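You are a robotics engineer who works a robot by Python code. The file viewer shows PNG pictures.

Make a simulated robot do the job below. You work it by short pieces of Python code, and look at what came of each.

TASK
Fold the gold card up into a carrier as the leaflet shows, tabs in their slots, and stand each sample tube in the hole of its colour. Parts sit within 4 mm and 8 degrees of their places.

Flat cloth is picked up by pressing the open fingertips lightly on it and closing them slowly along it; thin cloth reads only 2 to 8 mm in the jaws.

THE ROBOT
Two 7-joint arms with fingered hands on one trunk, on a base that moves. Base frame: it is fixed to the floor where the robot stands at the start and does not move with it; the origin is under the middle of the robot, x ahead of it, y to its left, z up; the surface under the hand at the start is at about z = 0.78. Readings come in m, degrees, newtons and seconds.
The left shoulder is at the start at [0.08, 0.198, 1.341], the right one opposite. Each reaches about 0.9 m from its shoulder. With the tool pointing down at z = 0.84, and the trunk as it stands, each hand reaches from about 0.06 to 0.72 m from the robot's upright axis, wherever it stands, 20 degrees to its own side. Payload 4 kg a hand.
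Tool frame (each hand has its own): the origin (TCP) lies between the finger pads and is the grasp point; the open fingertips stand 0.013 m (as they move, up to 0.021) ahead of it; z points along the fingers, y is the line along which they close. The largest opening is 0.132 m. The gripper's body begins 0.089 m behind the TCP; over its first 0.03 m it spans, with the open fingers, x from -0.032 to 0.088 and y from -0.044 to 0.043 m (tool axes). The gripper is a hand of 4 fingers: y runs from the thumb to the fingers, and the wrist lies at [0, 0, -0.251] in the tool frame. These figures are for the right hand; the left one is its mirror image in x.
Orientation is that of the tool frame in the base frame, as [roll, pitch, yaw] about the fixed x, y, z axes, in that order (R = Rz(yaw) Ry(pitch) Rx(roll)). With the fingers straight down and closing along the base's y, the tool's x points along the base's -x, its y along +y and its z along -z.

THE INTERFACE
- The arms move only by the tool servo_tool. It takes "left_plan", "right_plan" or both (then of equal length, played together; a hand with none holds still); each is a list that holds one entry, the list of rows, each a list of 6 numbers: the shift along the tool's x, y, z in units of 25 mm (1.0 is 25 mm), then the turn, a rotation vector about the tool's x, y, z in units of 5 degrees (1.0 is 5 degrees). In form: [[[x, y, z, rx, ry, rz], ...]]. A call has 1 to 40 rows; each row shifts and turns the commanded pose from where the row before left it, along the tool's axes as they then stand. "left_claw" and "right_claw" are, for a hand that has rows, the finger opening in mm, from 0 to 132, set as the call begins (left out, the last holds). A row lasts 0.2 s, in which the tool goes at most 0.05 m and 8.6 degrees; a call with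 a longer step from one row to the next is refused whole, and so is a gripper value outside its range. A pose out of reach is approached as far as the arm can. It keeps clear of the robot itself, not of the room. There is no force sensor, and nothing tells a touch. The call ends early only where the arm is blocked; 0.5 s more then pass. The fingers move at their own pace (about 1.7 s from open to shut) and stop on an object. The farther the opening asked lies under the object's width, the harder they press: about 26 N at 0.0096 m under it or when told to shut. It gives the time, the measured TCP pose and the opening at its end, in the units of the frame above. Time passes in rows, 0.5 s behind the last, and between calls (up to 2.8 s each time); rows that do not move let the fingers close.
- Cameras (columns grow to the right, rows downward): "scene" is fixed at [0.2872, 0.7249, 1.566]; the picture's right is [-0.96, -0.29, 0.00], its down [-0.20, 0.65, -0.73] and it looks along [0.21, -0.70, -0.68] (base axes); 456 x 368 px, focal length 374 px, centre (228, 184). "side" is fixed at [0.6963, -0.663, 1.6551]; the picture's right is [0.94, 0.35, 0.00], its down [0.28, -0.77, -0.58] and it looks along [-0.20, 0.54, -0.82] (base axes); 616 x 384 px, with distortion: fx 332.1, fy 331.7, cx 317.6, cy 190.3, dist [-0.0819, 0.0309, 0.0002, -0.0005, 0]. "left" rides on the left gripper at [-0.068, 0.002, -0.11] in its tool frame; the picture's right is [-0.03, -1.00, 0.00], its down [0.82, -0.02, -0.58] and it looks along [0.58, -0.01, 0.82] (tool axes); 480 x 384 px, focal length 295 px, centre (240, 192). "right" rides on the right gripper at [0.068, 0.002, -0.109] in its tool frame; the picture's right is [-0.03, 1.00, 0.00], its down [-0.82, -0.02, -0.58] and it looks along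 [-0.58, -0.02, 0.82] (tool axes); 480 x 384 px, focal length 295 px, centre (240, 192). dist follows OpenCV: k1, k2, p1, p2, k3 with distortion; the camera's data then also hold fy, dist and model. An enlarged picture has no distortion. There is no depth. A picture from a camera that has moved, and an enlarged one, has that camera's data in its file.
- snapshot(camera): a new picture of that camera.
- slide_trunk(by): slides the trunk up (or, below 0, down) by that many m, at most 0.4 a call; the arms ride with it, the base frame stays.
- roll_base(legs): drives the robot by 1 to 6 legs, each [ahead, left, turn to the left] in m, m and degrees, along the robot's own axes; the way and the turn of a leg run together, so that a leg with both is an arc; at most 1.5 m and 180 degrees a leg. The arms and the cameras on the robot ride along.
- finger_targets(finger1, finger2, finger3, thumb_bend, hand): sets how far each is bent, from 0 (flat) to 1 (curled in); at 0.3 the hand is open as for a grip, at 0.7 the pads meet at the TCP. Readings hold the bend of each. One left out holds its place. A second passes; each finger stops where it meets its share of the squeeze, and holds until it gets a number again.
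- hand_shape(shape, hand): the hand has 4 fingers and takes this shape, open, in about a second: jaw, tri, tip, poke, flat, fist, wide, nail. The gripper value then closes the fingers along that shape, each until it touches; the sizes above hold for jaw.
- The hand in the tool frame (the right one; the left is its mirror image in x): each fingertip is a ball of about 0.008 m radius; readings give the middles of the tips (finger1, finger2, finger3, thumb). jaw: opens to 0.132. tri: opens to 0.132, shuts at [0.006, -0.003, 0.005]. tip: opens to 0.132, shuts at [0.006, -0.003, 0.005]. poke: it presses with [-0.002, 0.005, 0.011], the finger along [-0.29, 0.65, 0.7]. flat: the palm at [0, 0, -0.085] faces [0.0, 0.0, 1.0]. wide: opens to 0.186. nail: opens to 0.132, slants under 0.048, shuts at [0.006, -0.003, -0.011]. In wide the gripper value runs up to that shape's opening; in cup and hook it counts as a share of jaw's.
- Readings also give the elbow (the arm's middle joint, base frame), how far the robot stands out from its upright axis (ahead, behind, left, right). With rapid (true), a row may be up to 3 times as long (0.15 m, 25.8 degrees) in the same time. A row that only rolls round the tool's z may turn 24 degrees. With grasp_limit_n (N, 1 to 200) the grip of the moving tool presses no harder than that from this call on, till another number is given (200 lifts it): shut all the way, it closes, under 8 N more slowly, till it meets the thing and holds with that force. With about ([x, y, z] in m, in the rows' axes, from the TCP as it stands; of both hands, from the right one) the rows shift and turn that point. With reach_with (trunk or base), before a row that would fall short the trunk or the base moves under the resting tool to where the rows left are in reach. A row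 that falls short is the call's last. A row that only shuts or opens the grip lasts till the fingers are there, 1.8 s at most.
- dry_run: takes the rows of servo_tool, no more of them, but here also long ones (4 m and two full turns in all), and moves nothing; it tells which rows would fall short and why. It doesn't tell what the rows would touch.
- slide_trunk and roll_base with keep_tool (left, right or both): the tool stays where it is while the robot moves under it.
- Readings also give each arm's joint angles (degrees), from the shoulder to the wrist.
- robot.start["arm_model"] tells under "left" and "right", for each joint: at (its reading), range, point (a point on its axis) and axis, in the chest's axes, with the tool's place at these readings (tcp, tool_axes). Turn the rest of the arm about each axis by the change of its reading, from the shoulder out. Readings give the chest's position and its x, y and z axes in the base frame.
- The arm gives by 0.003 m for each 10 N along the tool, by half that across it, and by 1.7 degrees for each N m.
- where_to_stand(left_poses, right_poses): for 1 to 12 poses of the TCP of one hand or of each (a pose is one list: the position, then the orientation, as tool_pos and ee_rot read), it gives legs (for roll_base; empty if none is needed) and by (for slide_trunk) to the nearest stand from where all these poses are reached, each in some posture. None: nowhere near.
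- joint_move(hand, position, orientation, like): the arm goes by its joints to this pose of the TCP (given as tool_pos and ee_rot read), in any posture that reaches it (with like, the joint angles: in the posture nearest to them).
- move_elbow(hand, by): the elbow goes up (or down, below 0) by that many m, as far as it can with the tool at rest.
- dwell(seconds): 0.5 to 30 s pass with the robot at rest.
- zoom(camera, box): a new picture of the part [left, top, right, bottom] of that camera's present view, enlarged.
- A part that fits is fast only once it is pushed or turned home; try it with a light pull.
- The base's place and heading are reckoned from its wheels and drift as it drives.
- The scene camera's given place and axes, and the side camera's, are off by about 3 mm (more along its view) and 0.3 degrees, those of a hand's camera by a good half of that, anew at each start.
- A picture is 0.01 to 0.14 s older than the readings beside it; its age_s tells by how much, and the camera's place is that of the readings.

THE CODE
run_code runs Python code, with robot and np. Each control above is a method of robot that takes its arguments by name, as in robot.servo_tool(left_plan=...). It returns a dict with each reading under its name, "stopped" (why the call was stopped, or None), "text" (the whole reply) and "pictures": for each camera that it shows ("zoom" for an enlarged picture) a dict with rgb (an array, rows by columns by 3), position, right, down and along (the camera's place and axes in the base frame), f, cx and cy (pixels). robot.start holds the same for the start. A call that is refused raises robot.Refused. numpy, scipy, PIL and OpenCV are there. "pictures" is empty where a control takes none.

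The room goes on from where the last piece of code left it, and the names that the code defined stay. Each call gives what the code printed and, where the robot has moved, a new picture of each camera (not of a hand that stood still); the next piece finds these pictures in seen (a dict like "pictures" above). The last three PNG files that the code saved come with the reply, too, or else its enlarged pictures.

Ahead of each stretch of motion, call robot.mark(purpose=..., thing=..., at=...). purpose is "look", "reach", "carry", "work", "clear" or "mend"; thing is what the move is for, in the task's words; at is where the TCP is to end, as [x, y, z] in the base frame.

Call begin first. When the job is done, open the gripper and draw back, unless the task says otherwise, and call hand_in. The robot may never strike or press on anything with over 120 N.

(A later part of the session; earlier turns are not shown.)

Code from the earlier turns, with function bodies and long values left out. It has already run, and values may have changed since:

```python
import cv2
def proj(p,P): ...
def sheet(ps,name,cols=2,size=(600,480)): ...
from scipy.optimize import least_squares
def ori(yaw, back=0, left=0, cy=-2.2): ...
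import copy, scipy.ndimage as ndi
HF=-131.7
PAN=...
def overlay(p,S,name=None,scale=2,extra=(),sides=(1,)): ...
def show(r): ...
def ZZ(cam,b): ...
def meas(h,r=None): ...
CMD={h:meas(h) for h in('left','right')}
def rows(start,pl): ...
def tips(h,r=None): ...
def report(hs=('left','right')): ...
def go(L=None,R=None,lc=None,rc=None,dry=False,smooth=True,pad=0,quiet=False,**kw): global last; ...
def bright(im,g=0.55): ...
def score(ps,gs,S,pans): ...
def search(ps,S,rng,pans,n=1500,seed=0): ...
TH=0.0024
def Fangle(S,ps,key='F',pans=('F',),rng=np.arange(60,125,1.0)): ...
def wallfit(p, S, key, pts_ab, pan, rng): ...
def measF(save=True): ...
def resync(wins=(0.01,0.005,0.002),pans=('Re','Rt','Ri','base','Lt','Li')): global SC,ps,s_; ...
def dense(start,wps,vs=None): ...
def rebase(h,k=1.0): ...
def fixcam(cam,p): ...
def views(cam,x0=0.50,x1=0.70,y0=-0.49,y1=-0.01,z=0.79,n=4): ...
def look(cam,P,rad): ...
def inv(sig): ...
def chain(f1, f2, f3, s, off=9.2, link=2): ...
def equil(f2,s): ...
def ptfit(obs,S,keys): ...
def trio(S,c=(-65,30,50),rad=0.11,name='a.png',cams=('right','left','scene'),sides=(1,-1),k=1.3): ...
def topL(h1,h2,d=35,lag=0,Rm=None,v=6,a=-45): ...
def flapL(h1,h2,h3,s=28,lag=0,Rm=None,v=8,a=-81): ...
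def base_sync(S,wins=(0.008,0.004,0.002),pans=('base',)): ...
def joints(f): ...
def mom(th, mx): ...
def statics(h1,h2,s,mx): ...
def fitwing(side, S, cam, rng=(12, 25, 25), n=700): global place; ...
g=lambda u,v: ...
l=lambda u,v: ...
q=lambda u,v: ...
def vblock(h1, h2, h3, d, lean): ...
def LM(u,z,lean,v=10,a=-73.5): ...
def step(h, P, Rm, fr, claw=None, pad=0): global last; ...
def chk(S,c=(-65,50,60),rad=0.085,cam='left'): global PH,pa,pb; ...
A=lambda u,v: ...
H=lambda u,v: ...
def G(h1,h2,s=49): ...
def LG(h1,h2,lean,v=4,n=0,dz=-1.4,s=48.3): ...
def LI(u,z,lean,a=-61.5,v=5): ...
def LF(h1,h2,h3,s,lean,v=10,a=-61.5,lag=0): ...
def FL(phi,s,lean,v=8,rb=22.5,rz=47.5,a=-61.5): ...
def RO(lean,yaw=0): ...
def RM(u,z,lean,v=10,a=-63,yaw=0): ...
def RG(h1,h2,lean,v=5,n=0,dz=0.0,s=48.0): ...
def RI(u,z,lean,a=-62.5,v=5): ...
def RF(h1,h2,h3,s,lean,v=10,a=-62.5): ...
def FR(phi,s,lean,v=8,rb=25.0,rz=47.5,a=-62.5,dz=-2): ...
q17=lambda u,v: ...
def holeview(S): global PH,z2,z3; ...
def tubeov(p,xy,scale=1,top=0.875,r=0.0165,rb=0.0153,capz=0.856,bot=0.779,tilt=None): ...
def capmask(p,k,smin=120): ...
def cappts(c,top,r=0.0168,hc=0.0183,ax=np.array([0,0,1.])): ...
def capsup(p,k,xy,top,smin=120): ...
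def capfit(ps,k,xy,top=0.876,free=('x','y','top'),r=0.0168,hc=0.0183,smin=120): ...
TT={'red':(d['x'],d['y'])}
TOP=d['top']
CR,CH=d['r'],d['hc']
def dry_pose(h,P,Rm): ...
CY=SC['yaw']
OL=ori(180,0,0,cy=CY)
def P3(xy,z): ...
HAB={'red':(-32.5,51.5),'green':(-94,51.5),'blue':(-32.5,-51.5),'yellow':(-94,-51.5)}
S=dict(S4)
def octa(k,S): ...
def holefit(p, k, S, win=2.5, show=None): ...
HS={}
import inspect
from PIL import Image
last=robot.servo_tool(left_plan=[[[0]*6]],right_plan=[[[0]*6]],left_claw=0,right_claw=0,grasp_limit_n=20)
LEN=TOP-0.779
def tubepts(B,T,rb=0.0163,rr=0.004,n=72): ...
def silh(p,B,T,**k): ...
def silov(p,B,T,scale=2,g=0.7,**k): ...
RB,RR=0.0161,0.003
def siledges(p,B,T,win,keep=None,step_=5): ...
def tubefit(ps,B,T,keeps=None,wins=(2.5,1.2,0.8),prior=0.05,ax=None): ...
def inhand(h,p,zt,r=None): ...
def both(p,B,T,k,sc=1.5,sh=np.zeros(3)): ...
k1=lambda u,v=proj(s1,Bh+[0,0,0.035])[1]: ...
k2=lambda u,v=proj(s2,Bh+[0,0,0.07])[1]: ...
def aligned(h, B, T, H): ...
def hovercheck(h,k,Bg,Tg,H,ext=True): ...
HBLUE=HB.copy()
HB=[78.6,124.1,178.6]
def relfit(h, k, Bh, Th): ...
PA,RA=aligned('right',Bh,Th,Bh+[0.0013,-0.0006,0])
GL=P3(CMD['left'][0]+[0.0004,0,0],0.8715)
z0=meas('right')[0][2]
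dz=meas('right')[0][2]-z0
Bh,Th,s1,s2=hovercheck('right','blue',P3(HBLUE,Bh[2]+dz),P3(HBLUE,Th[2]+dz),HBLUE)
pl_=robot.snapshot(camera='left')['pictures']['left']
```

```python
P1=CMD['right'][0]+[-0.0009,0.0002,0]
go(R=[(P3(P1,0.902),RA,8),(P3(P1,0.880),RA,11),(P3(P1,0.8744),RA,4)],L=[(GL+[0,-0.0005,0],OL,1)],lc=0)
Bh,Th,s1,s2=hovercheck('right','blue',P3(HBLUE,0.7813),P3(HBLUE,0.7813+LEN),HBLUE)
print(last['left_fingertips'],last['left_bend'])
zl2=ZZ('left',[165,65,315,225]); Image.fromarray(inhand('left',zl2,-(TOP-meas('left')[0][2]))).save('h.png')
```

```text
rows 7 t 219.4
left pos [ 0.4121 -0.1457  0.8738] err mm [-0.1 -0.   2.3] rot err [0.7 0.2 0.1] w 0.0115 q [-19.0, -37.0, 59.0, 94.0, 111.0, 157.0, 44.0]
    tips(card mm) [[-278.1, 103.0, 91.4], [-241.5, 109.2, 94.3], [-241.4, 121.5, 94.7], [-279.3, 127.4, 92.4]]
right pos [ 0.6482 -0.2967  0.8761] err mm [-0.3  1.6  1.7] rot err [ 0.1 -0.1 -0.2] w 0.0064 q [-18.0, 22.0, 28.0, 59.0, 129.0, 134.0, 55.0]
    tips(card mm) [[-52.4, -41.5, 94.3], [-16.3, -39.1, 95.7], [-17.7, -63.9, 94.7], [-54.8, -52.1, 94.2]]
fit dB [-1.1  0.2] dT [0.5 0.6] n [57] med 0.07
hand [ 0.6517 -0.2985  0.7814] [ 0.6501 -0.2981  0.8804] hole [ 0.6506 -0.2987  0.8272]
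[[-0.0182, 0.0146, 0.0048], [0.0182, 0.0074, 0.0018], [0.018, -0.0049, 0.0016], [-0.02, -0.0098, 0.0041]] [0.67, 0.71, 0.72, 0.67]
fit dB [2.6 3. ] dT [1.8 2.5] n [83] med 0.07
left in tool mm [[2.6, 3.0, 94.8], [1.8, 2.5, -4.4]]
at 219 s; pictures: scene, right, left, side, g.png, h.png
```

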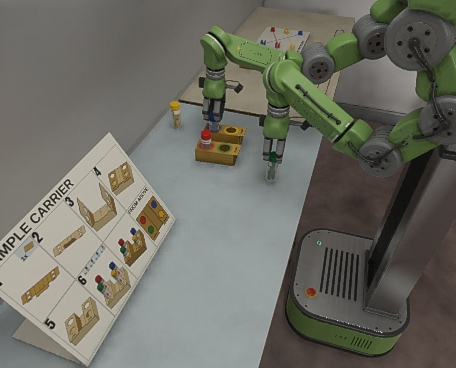

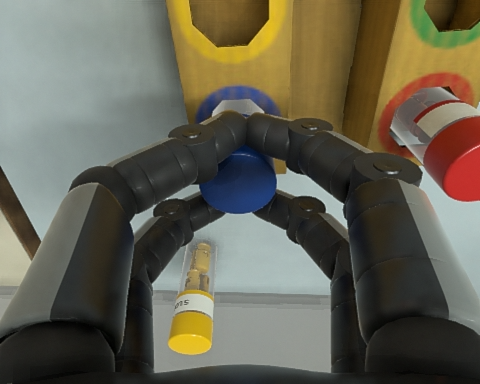

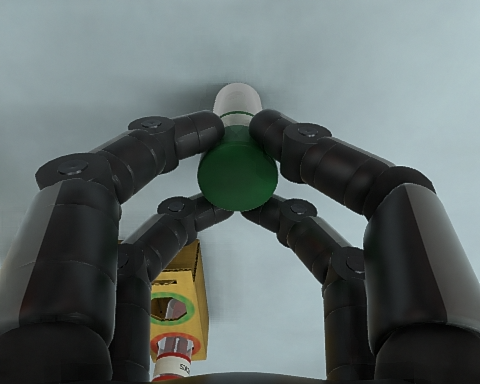

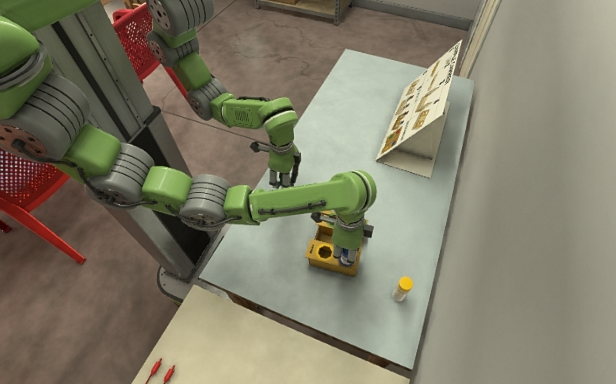

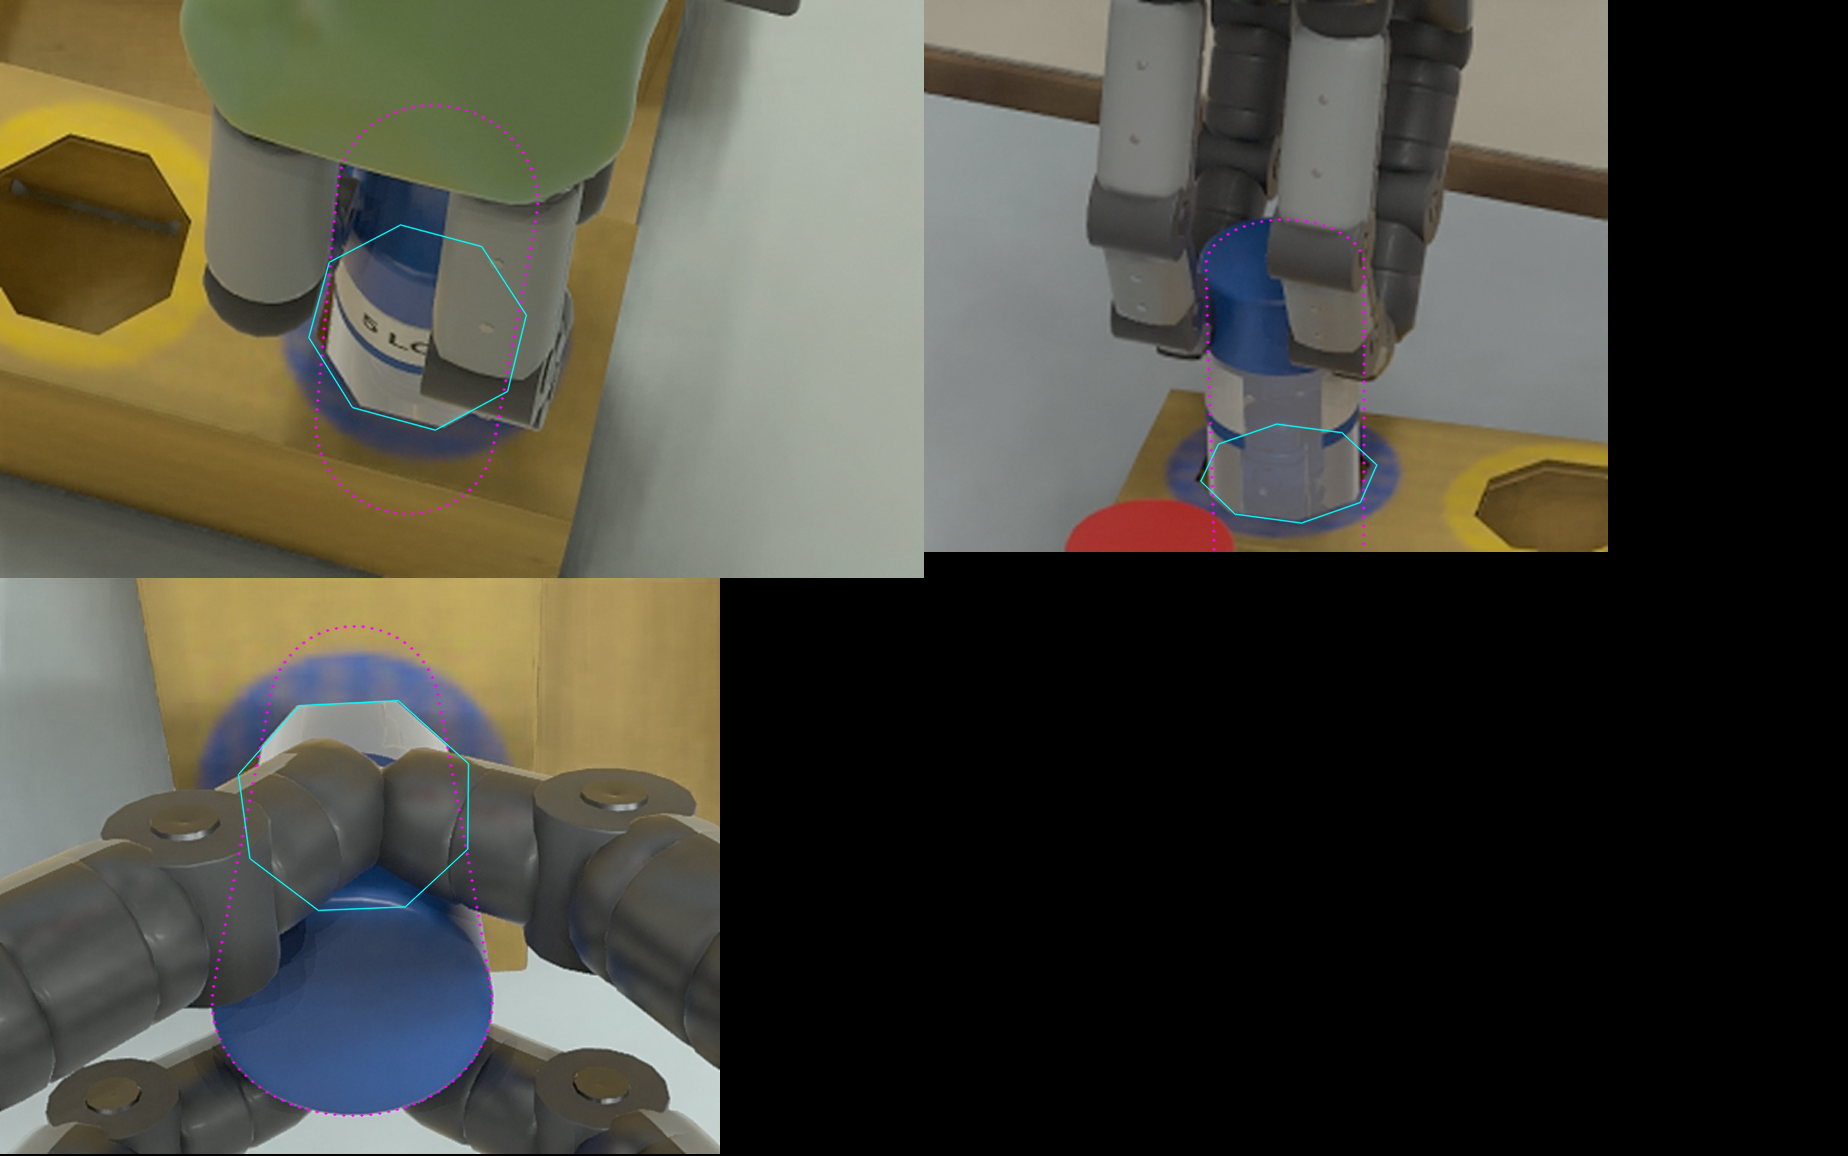

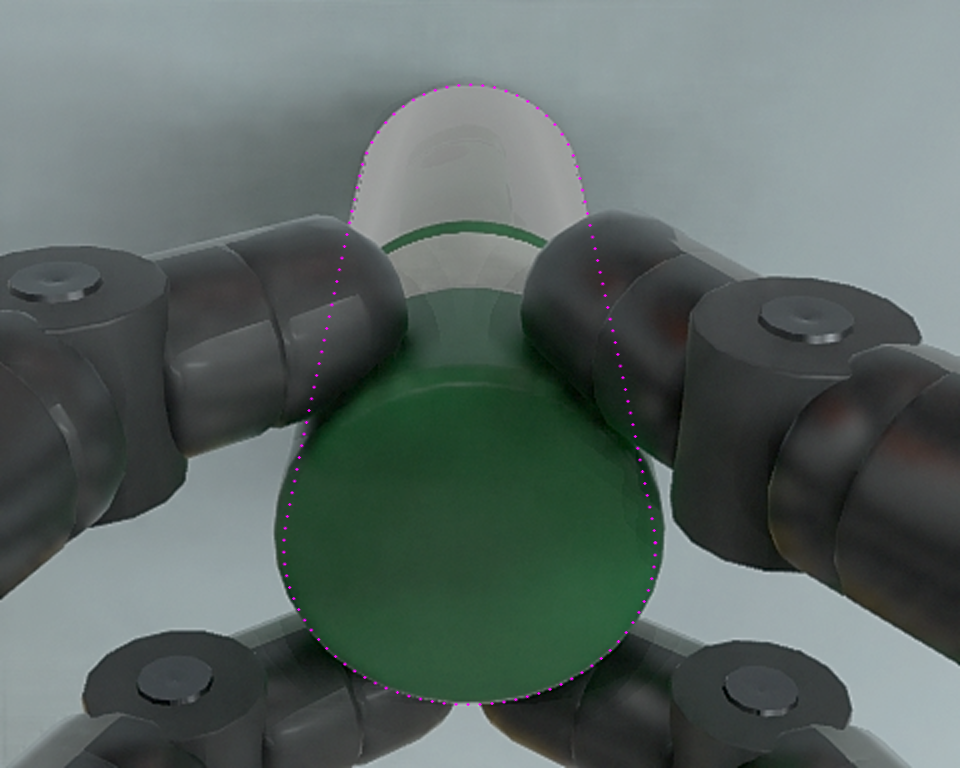

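```python
P0_=CMD['right'][0].copy()
robot.mark(purpose='clear',thing='blue sample tube (left hand lifts the green tube)',at=P3(P0_,0.912).tolist())
fr=[0,0,0,0.12,0.4,0.75,1.0]; fl=[0.05,0.15,0.3,0.48,0.68,0.87,1.0]
plR=[(P0_+f*(P3(P0_,0.912)-P0_),CMD['right'][1]) for f in fr]
L0=CMD['left'][0].copy(); plL=[(L0+[0.004*f*f,-0.001*f*f,0.028*f],OL) for f in fl]
last=robot.servo_tool(left_plan=[rows(CMD['left'],plL)],right_plan=[rows(CMD['right'],plR)],right_claw=46); CMD['left']=plL[-1]; CMD['right']=plR[-1]
print(last['stopped'],last['time_s']); report(); print(last['left_fingertips'])
def tubefit5(p,B,T,ax,keep):
    # as tubefit, with the height along the axis free as well
    B,T=tubefit([p],B,T,[keep],ax=ax); a=(T-B)/np.linalg.norm(T-B)
    mk=lambda x:(B+(x[:2]@ax+x[4]*a)/1000,T+(x[2:4]@ax+x[4]*a)/1000); x=np.zeros(5); s_=((B+T)/2-p['position'])@p['along']/p['f']*1000
    for w in(1.2,0.8):
        e=siledges(p,*mk(x),w/s_,keep)
        r=least_squares(lambda x:np.r_[((proj(p,tubepts(*mk(x),rb=RB,rr=RR))@e[:,2:].T).max(0)-(e[:,:2]*e[:,2:]).sum(1))*s_,0.02*x],x,loss='cauchy',f_scale=0.25); x=r.x
    print('free z',x.round(1),np.median(abs(r.fun)).round(3)); return mk(x)
zl2=ZZ('left',[165,65,315,225]); P,Rm=meas('left'); T=P+Rm@[0.001,0.002,-0.0065]
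Bg,Tg=tubefit5(zl2,T+Rm@[0,0,LEN],T,Rm.T[:2],lambda u:u[1]<98 or 235<u[1]<275 and u[0]<200 or u[1]>290)
print(((Bg-P)@Rm*1000).round(1),((Tg-P)@Rm*1000).round(1),Bg.round(4),Tg.round(4))
s2=look('scene',Bg+[0,0,0.045],0.06)
sheet([silov(zl2,Bg,Tg,1.5,rb=RB,rr=RR),silov(s2,Bg,Tg,1.5,rb=RB,rr=RR)],'h.png',2)
OY=ori(0,16,0,cy=CY); GY=P3(TT['yellow'],0.866)-OY[:,2]*0.005; HY=GY-OY[:,2]*0.042
WR=[(np.array([0.69,-0.308,0.926]),ori(0,5,0,cy=CY),25),(HY+[-0.02,0.004,0.01],OY,32),(HY,OY,12)]
go(R=WR+[(GY,OY,12),(GY+[-0.004,0,0.02],OY,10),(GY+[-0.04,-0.01,0.075],OY,25)],dry=True)
```

```text
None 221.3
left pos [ 0.4163 -0.1474  0.9008] err mm [ 0.1 -0.7  1.3] rot err [0.7 0.2 0.1] w 0.01 q [-19.0, -41.0, 70.0, 89.0, 106.0, 162.0, 39.0]
    tips(card mm) [[-274.1, 101.0, 118.4], [-237.9, 107.4, 120.3], [-238.0, 119.5, 120.7], [-275.2, 125.4, 119.4]]
right pos [ 0.6481 -0.2977  0.9139] err mm [-0.4  0.6  1.9] rot err [ 0.2 -0.3 -0.3] w 0.0404 q [-18.0, 21.0, 34.0, 58.0, 123.0, 142.0, 49.0]
    tips(card mm) [[-51.6, -28.7, 131.4], [-16.2, -30.7, 133.8], [-17.9, -76.1, 134.8], [-56.4, -80.9, 130.2]]
[[-0.0182, 0.0146, 0.0048], [0.0178, 0.0072, 0.0029], [0.0174, -0.0049, 0.0026], [-0.02, -0.0098, 0.0041]]
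fit dB [-0.7 -1.1] dT [ 0.5 -0.2] n [66] med 0.14
free z [-0.1 -0.  -0.  -0.   0.5] 0.069
[ 0.2  0.9 92.1] [ 1.5  1.8 -7. ] [ 0.4162 -0.1472  0.8087] [ 0.4179 -0.1492  0.9078]
17 every row is in reach
right fingertips at the last pose, as now bent (base frame): [[0.751, -0.318, 0.937], [0.786, -0.316, 0.947], [0.788, -0.37, 0.948], [0.752, -0.376, 0.937]]
at 221 s; pictures: scene, right, left, side, h.png
```

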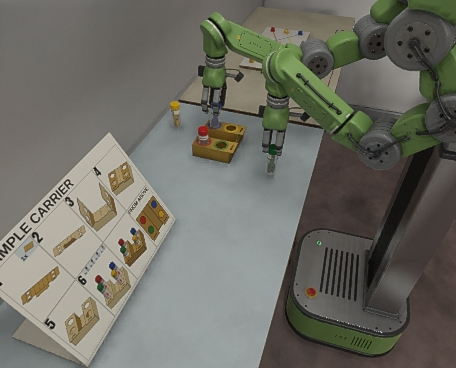

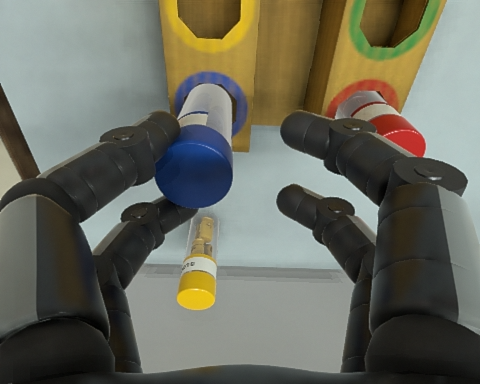

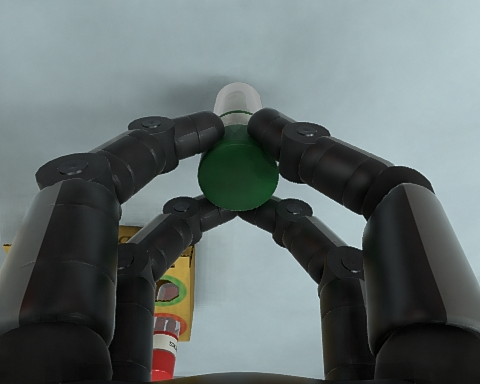

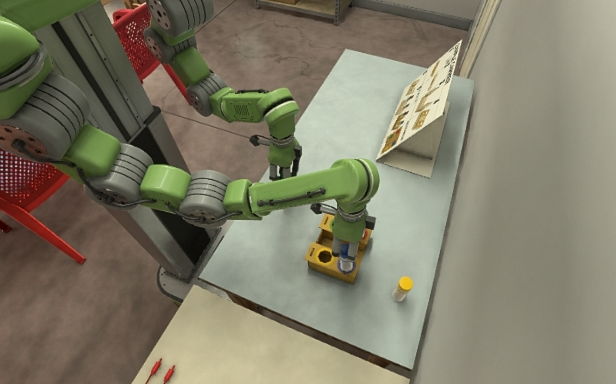

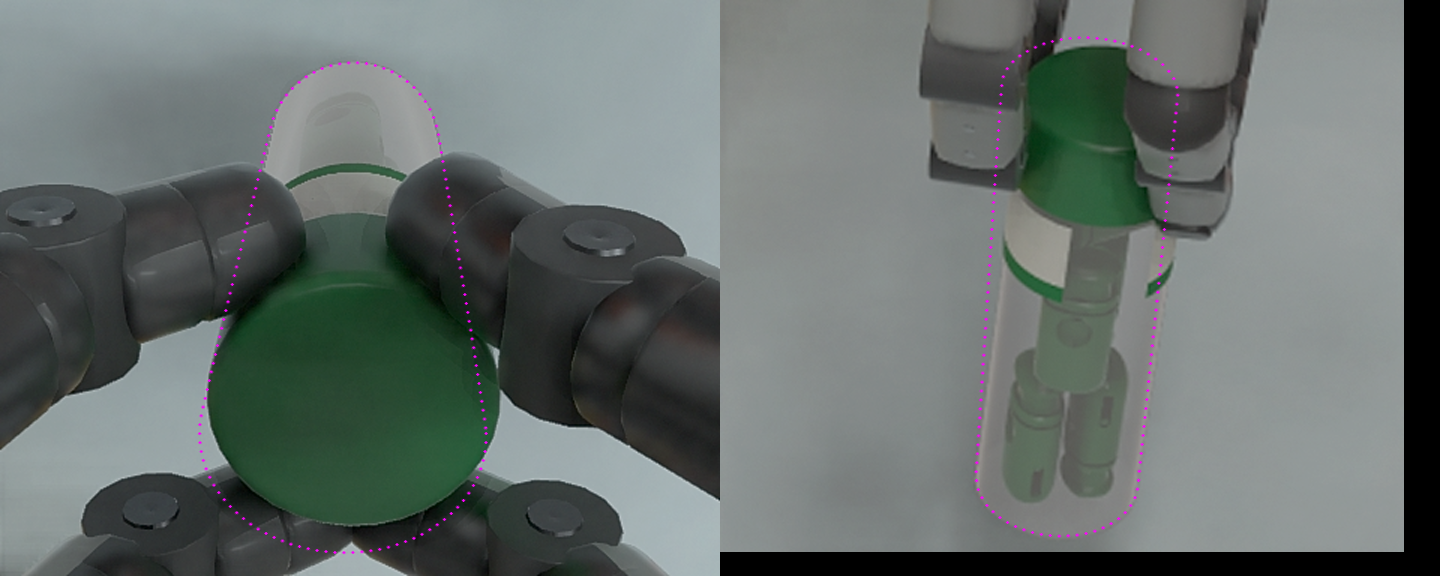

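```python
print(last['right_fingertips'],last['right_bend'],last['right_width'])
c=np.array([0.63,-0.27,0.84])
s1=look('side',c,0.1); s2=look('scene',c,0.1); s3=look('scene',np.array([0.652,-0.31,0.885]),0.05); s4=look('side',np.array([0.652,-0.31,0.86]),0.05)
z=ZZ('right',[100,60,300,220])
f=lambda p:cv2.resize(bright(p['rgb'],0.75),None,fx=1.5,fy=1.5,interpolation=cv2.INTER_CUBIC)
sheet([f(s1),f(s2),f(s4),f(s3)],'g.png',2); Image.fromarray(f(z)).save('h.png')
```

```text
[[0.0176, 0.0222, 0.0039], [-0.0179, 0.0214, 0.0035], [-0.0178, -0.0241, 0.0027], [0.0207, -0.0301, 0.0052]] [0.62, 0.62, 0.61, 0.56] 0.0404
at 221 s; pictures: g.png, h.png
```

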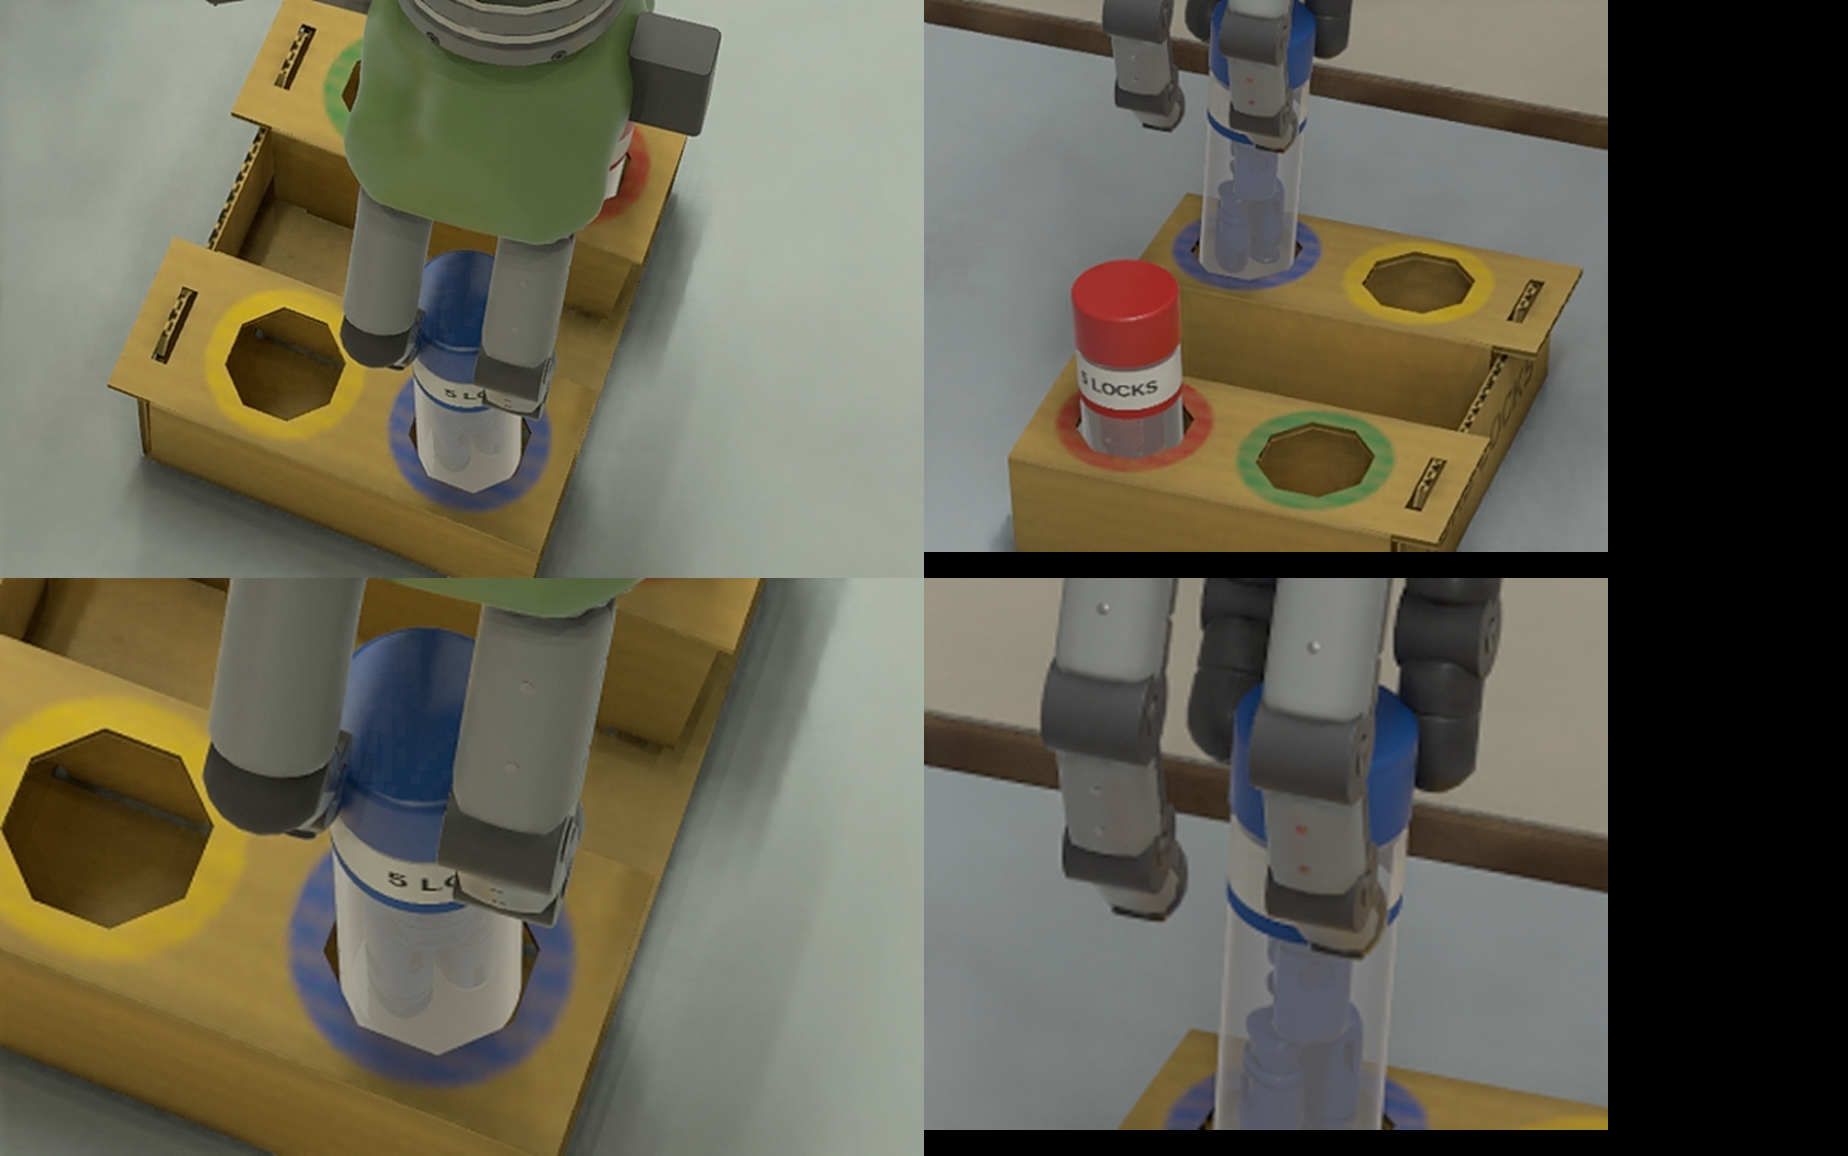

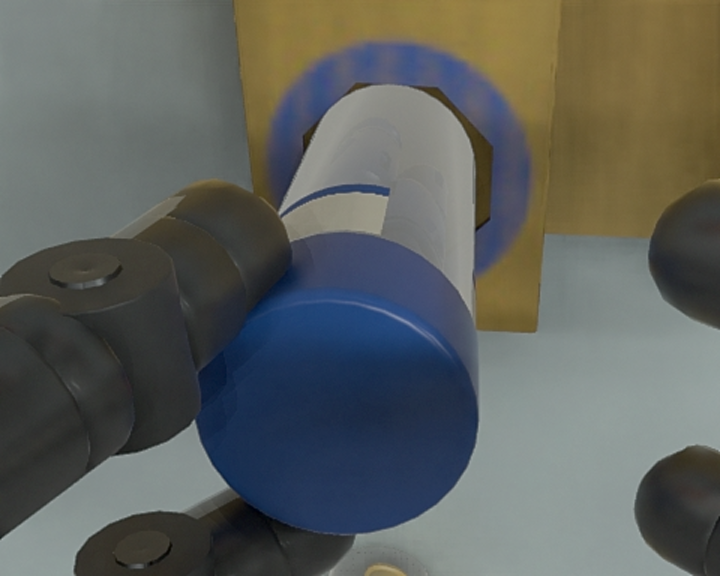

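```python
r_=robot.snapshot(camera='right'); print([k for k in r_ if k!='pictures']); print(r_['text'][:600])
```

```text
['stopped', 'text', 'taken']
taken
at 221 s; pictures: none, as the robot has not moved
```

```python
s1=look('side',c,0.1); s2=look('scene',c,0.1)
obs=[(s1,'Rt',(-143.1,-124.1),-1,109/1.5,384/1.5),(s1,'Rt',(-143.1,-178.6),-1,174/1.5,239/1.5),(s1,'Lt',(-143.1,178.6),-1,232/1.5,113/1.5),
     (s2,'Rt',(-143.1,-124.1),-1,(1582-924)/1.5,268/1.5),(s2,'Rt',(0,-124.1),-1,(1188-924)/1.5,194/1.5),(s2,'Lt',(0,124.1),-1,(1009-924)/1.5,459/1.5),(s2,'Lt',(-143.1,124.1),-1,(1441-924)/1.5,538/1.5)]
S2=ptfit(obs,S,['x','y','yaw'])
for k in('green','yellow'):
    holefit(look('scene',octa(k,S2).mean(0),0.035),k,S2)
holefit(look('side',octa('yellow',S2).mean(0),0.035),'yellow',S2)
print({k:octa(k,S2).mean(0).round(4) for k in HS})
z=ZZ('right',[100,60,300,220]); P,Rm=meas('right')
Hb=octa('blue',S2).mean(0)
T=P+Rm@[0,-0.015,-0.005]; T[0]=0.651; Bq=Hb+(Hb-T)*0.12
s3=look('scene',np.array([0.652,-0.31,0.865]),0.06); s4=look('side',np.array([0.652,-0.31,0.86]),0.05)
print(T,Bq)
sheet([silov(z,Bq,T,1.5),silov(s3,Bq,T,1.5),silov(s4,Bq,T,1.5),bright(overlay(s1,S2,None,1.5,sides=(-1,)),0.7)],'g.png',2)
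```

```text
{'x': 0.6895, 'y': -0.2645, 'yaw': -1.3311} res [-0.4  0.3 -0.1 -0.3 -0.9  0.1  0.1 -0.1 -1.2 -0.2  0.3 -1.2 -0.6  1.7]
green centre [ 0.5977 -0.2113  0.8276] shift [ 1.  -0.6] grow 0.11 n 24 med 0.05
yellow centre [ 0.5947 -0.3153  0.8272] shift [ 0.4 -1.1] grow -0.23 n 24 med 0.15
yellow centre [ 0.5945 -0.3141  0.8272] shift [0.1 0.2] grow 0.1 n 22 med 0.04
{'red': array([ 0.6582, -0.2121,  0.8276]), 'green': array([ 0.5968, -0.2106,  0.8276]), 'blue': array([ 0.6558, -0.3156,  0.8272]), 'yellow': array([ 0.5944, -0.3142,  0.8272])}
[ 0.651      -0.31268224  0.91894445] [ 0.65641656 -0.31600182  0.81615001]
at 221 s; pictures: g.png
```

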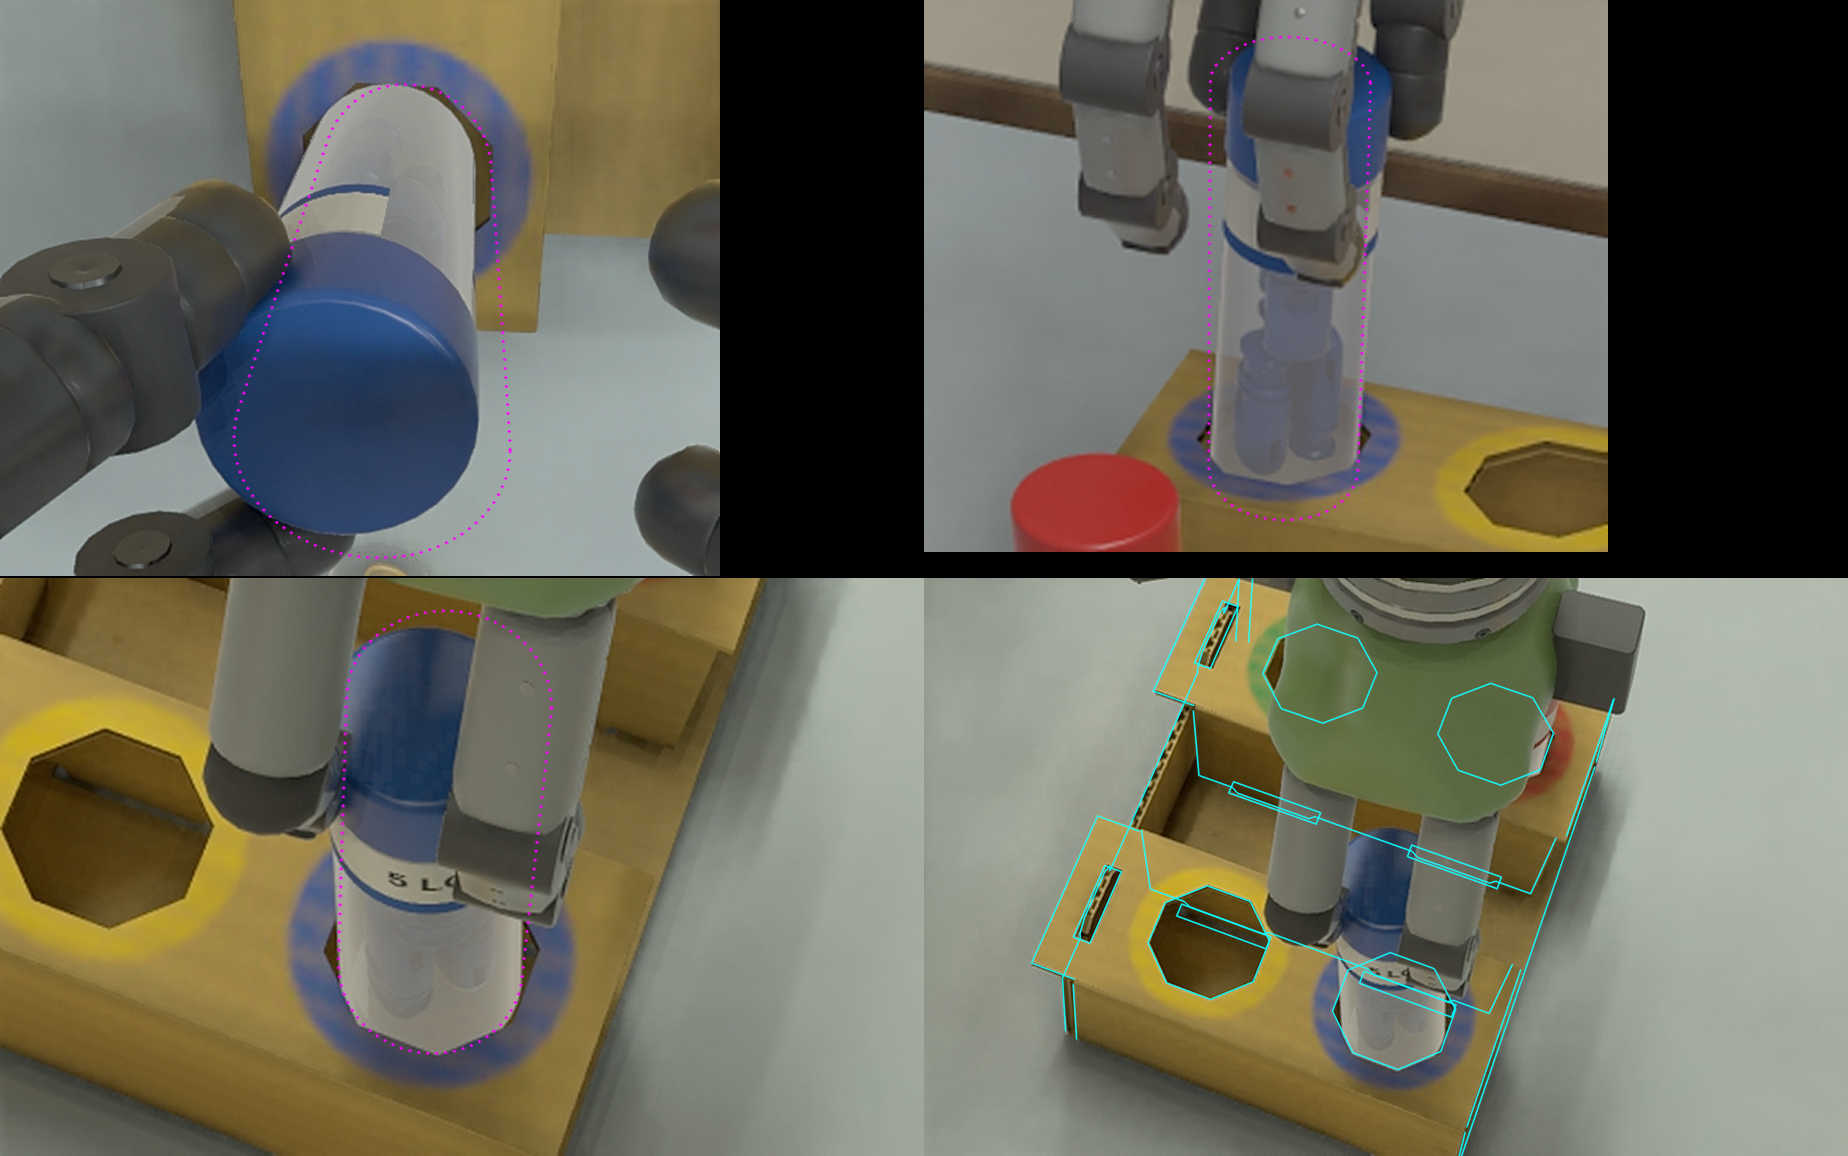

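```python
S=S2; 
T=np.array([0.6485,-0.3168,0.9172]); Bq=np.array([0.6565,-0.3165,0.8183])
kz=lambda u:(u[0]>205 and u[1]>60) or u[1]>330 or (70<u[1]<135)
k3=lambda u:130<u[1]<290; k4=lambda u:235<u[1]<275
Bq,T=tubefit([z,s3,s4],Bq,T,[kz,k3,k4]); print(Bq.round(4),T.round(4))
sheet([silov(z,Bq,T,1.5,rb=RB,rr=RR),silov(s3,Bq,T,1.5,rb=RB,rr=RR),silov(s4,Bq,T,1.5,rb=RB,rr=RR)],'g.png',2)
print(tips('right').round(4))
```

```text
fit dB [ 0.3 -2.2] dT [-0.2 -0.2] n [103, 61, 16] med 0.27
[ 0.6568 -0.3187  0.8183] [ 0.6483 -0.317   0.9172]
[[ 0.6299 -0.2762  0.9089]
 [ 0.6653 -0.2756  0.9113]
 [ 0.6669 -0.3211  0.9123]
 [ 0.6289 -0.3286  0.9077]]
at 221 s; pictures: g.png
```

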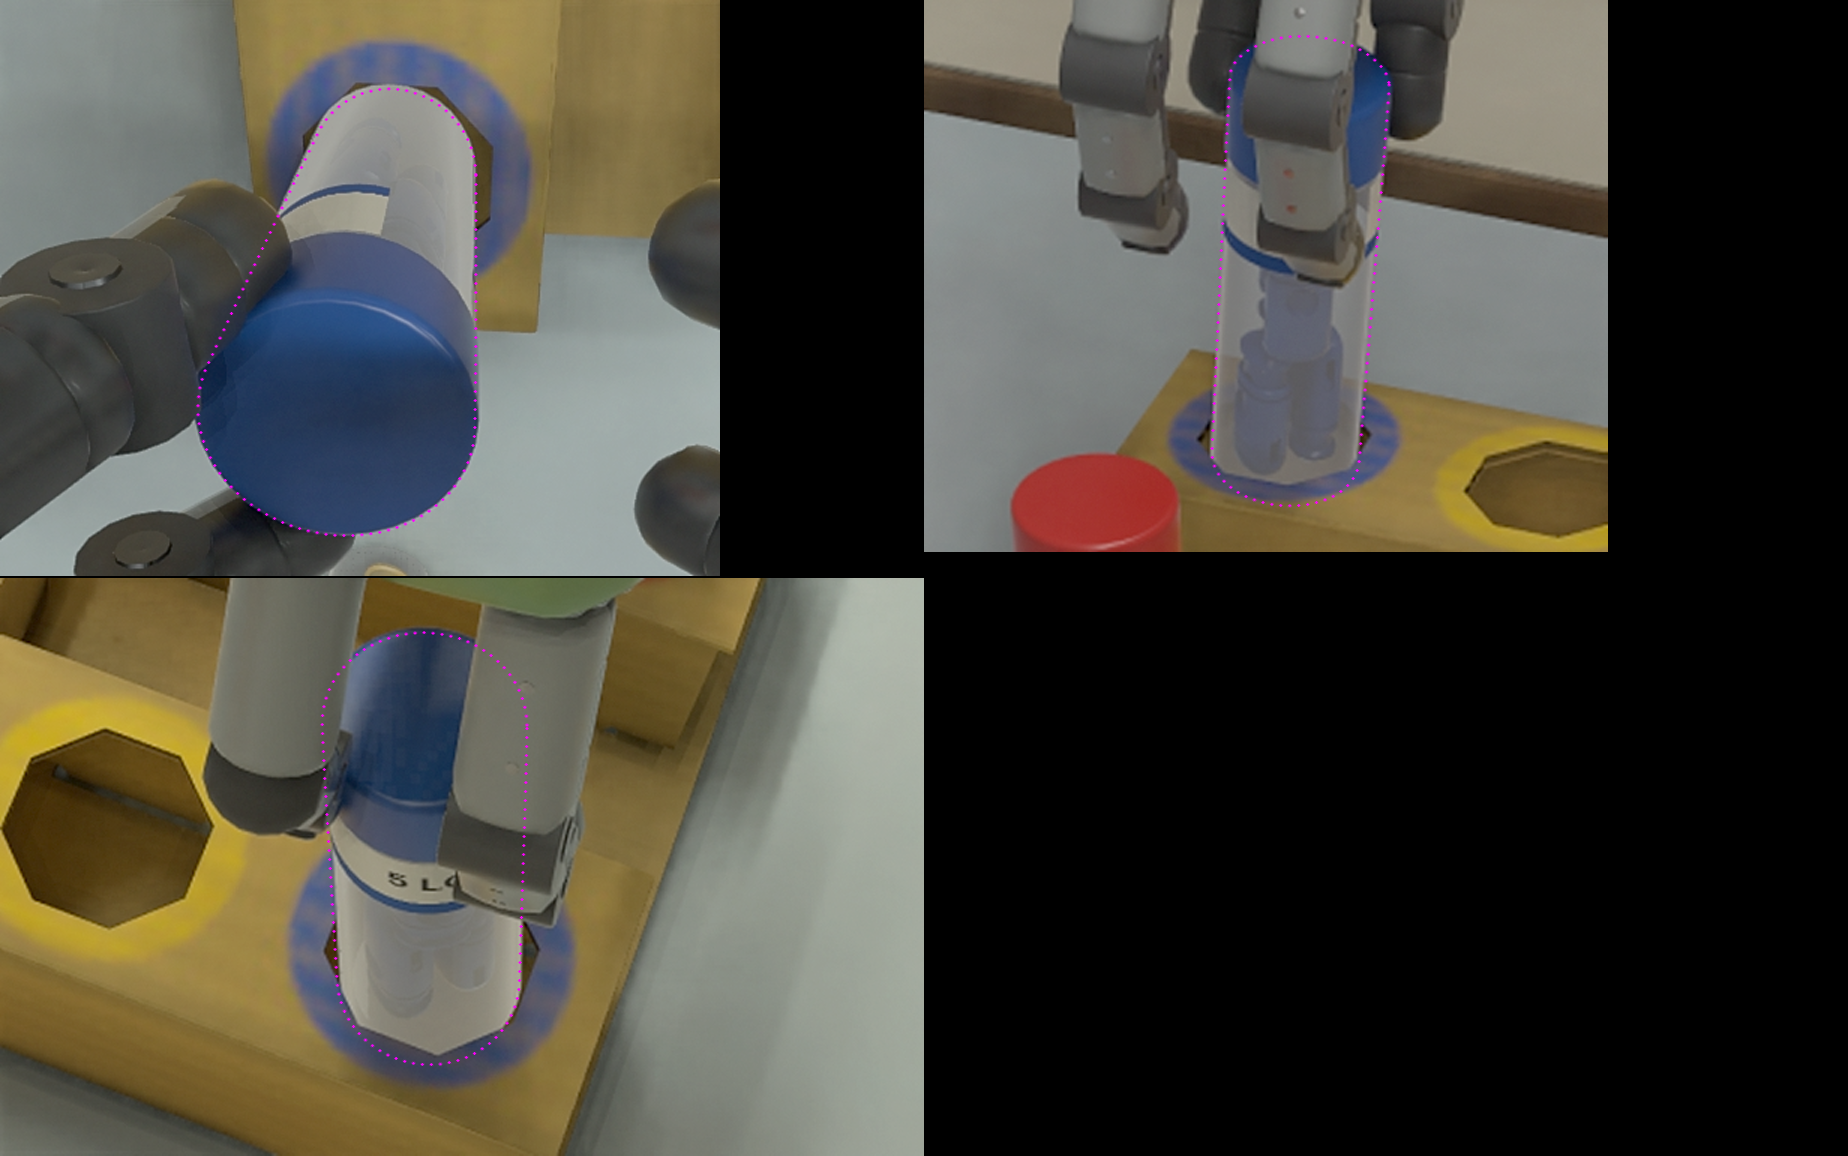

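```python
Bq=np.array([0.6566,-0.3172,0.8183])
PA,RA=aligned('right',Bq,T,np.array([0.6558,-0.3160]))
robot.mark(purpose='mend',thing='blue sample tube',at=(PA+[0,-0.004,-0.043]).tolist())
go(R=[(PA+[0,0,-0.010],RA,5,3),(PA+[0,0,-0.033],RA,10),(PA+[0,-0.001,-0.038],RA,4),(PA+[0,-0.004,-0.043],RA,3)])
print(last['right_fingertips'],last['right_bend'],last['right_width'])
def bl():
    c=np.array([0.64,-0.29,0.84]); s1=look('side',c,0.08); s2=look('scene',c,0.08); z=ZZ('right',[100,60,340,252])
    f=lambda p:cv2.resize(bright(p['rgb'],0.75),None,fx=1.5,fy=1.5,interpolation=cv2.INTER_CUBIC)
    sheet([f(s1),f(s2),f(z)],'g.png',2)
bl()
```

```text
turn [ 0.1  4.8 -0. ] shift [7.2 1.  0.4]
rows 11 t 224.3
right pos [ 0.6563 -0.3011  0.8696] err mm [0.6 0.2 0.2] rot err [ 0.  -0.4 -0.2] w 0.0447 q [-16.0, 29.0, 24.0, 52.0, 130.0, 134.0, 54.0]
    tips(card mm) [[-44.2, -25.2, 87.4], [-8.5, -25.6, 86.6], [-10.3, -87.5, 85.9], [-46.0, -85.4, 87.6]]
[[0.018, 0.0297, 0.0052], [-0.0178, 0.0304, 0.005], [-0.0179, -0.0315, 0.0057], [0.0179, -0.0306, 0.005]] [0.56, 0.56, 0.56, 0.56] 0.0447
at 224 s; pictures: scene, right, side, g.png
```

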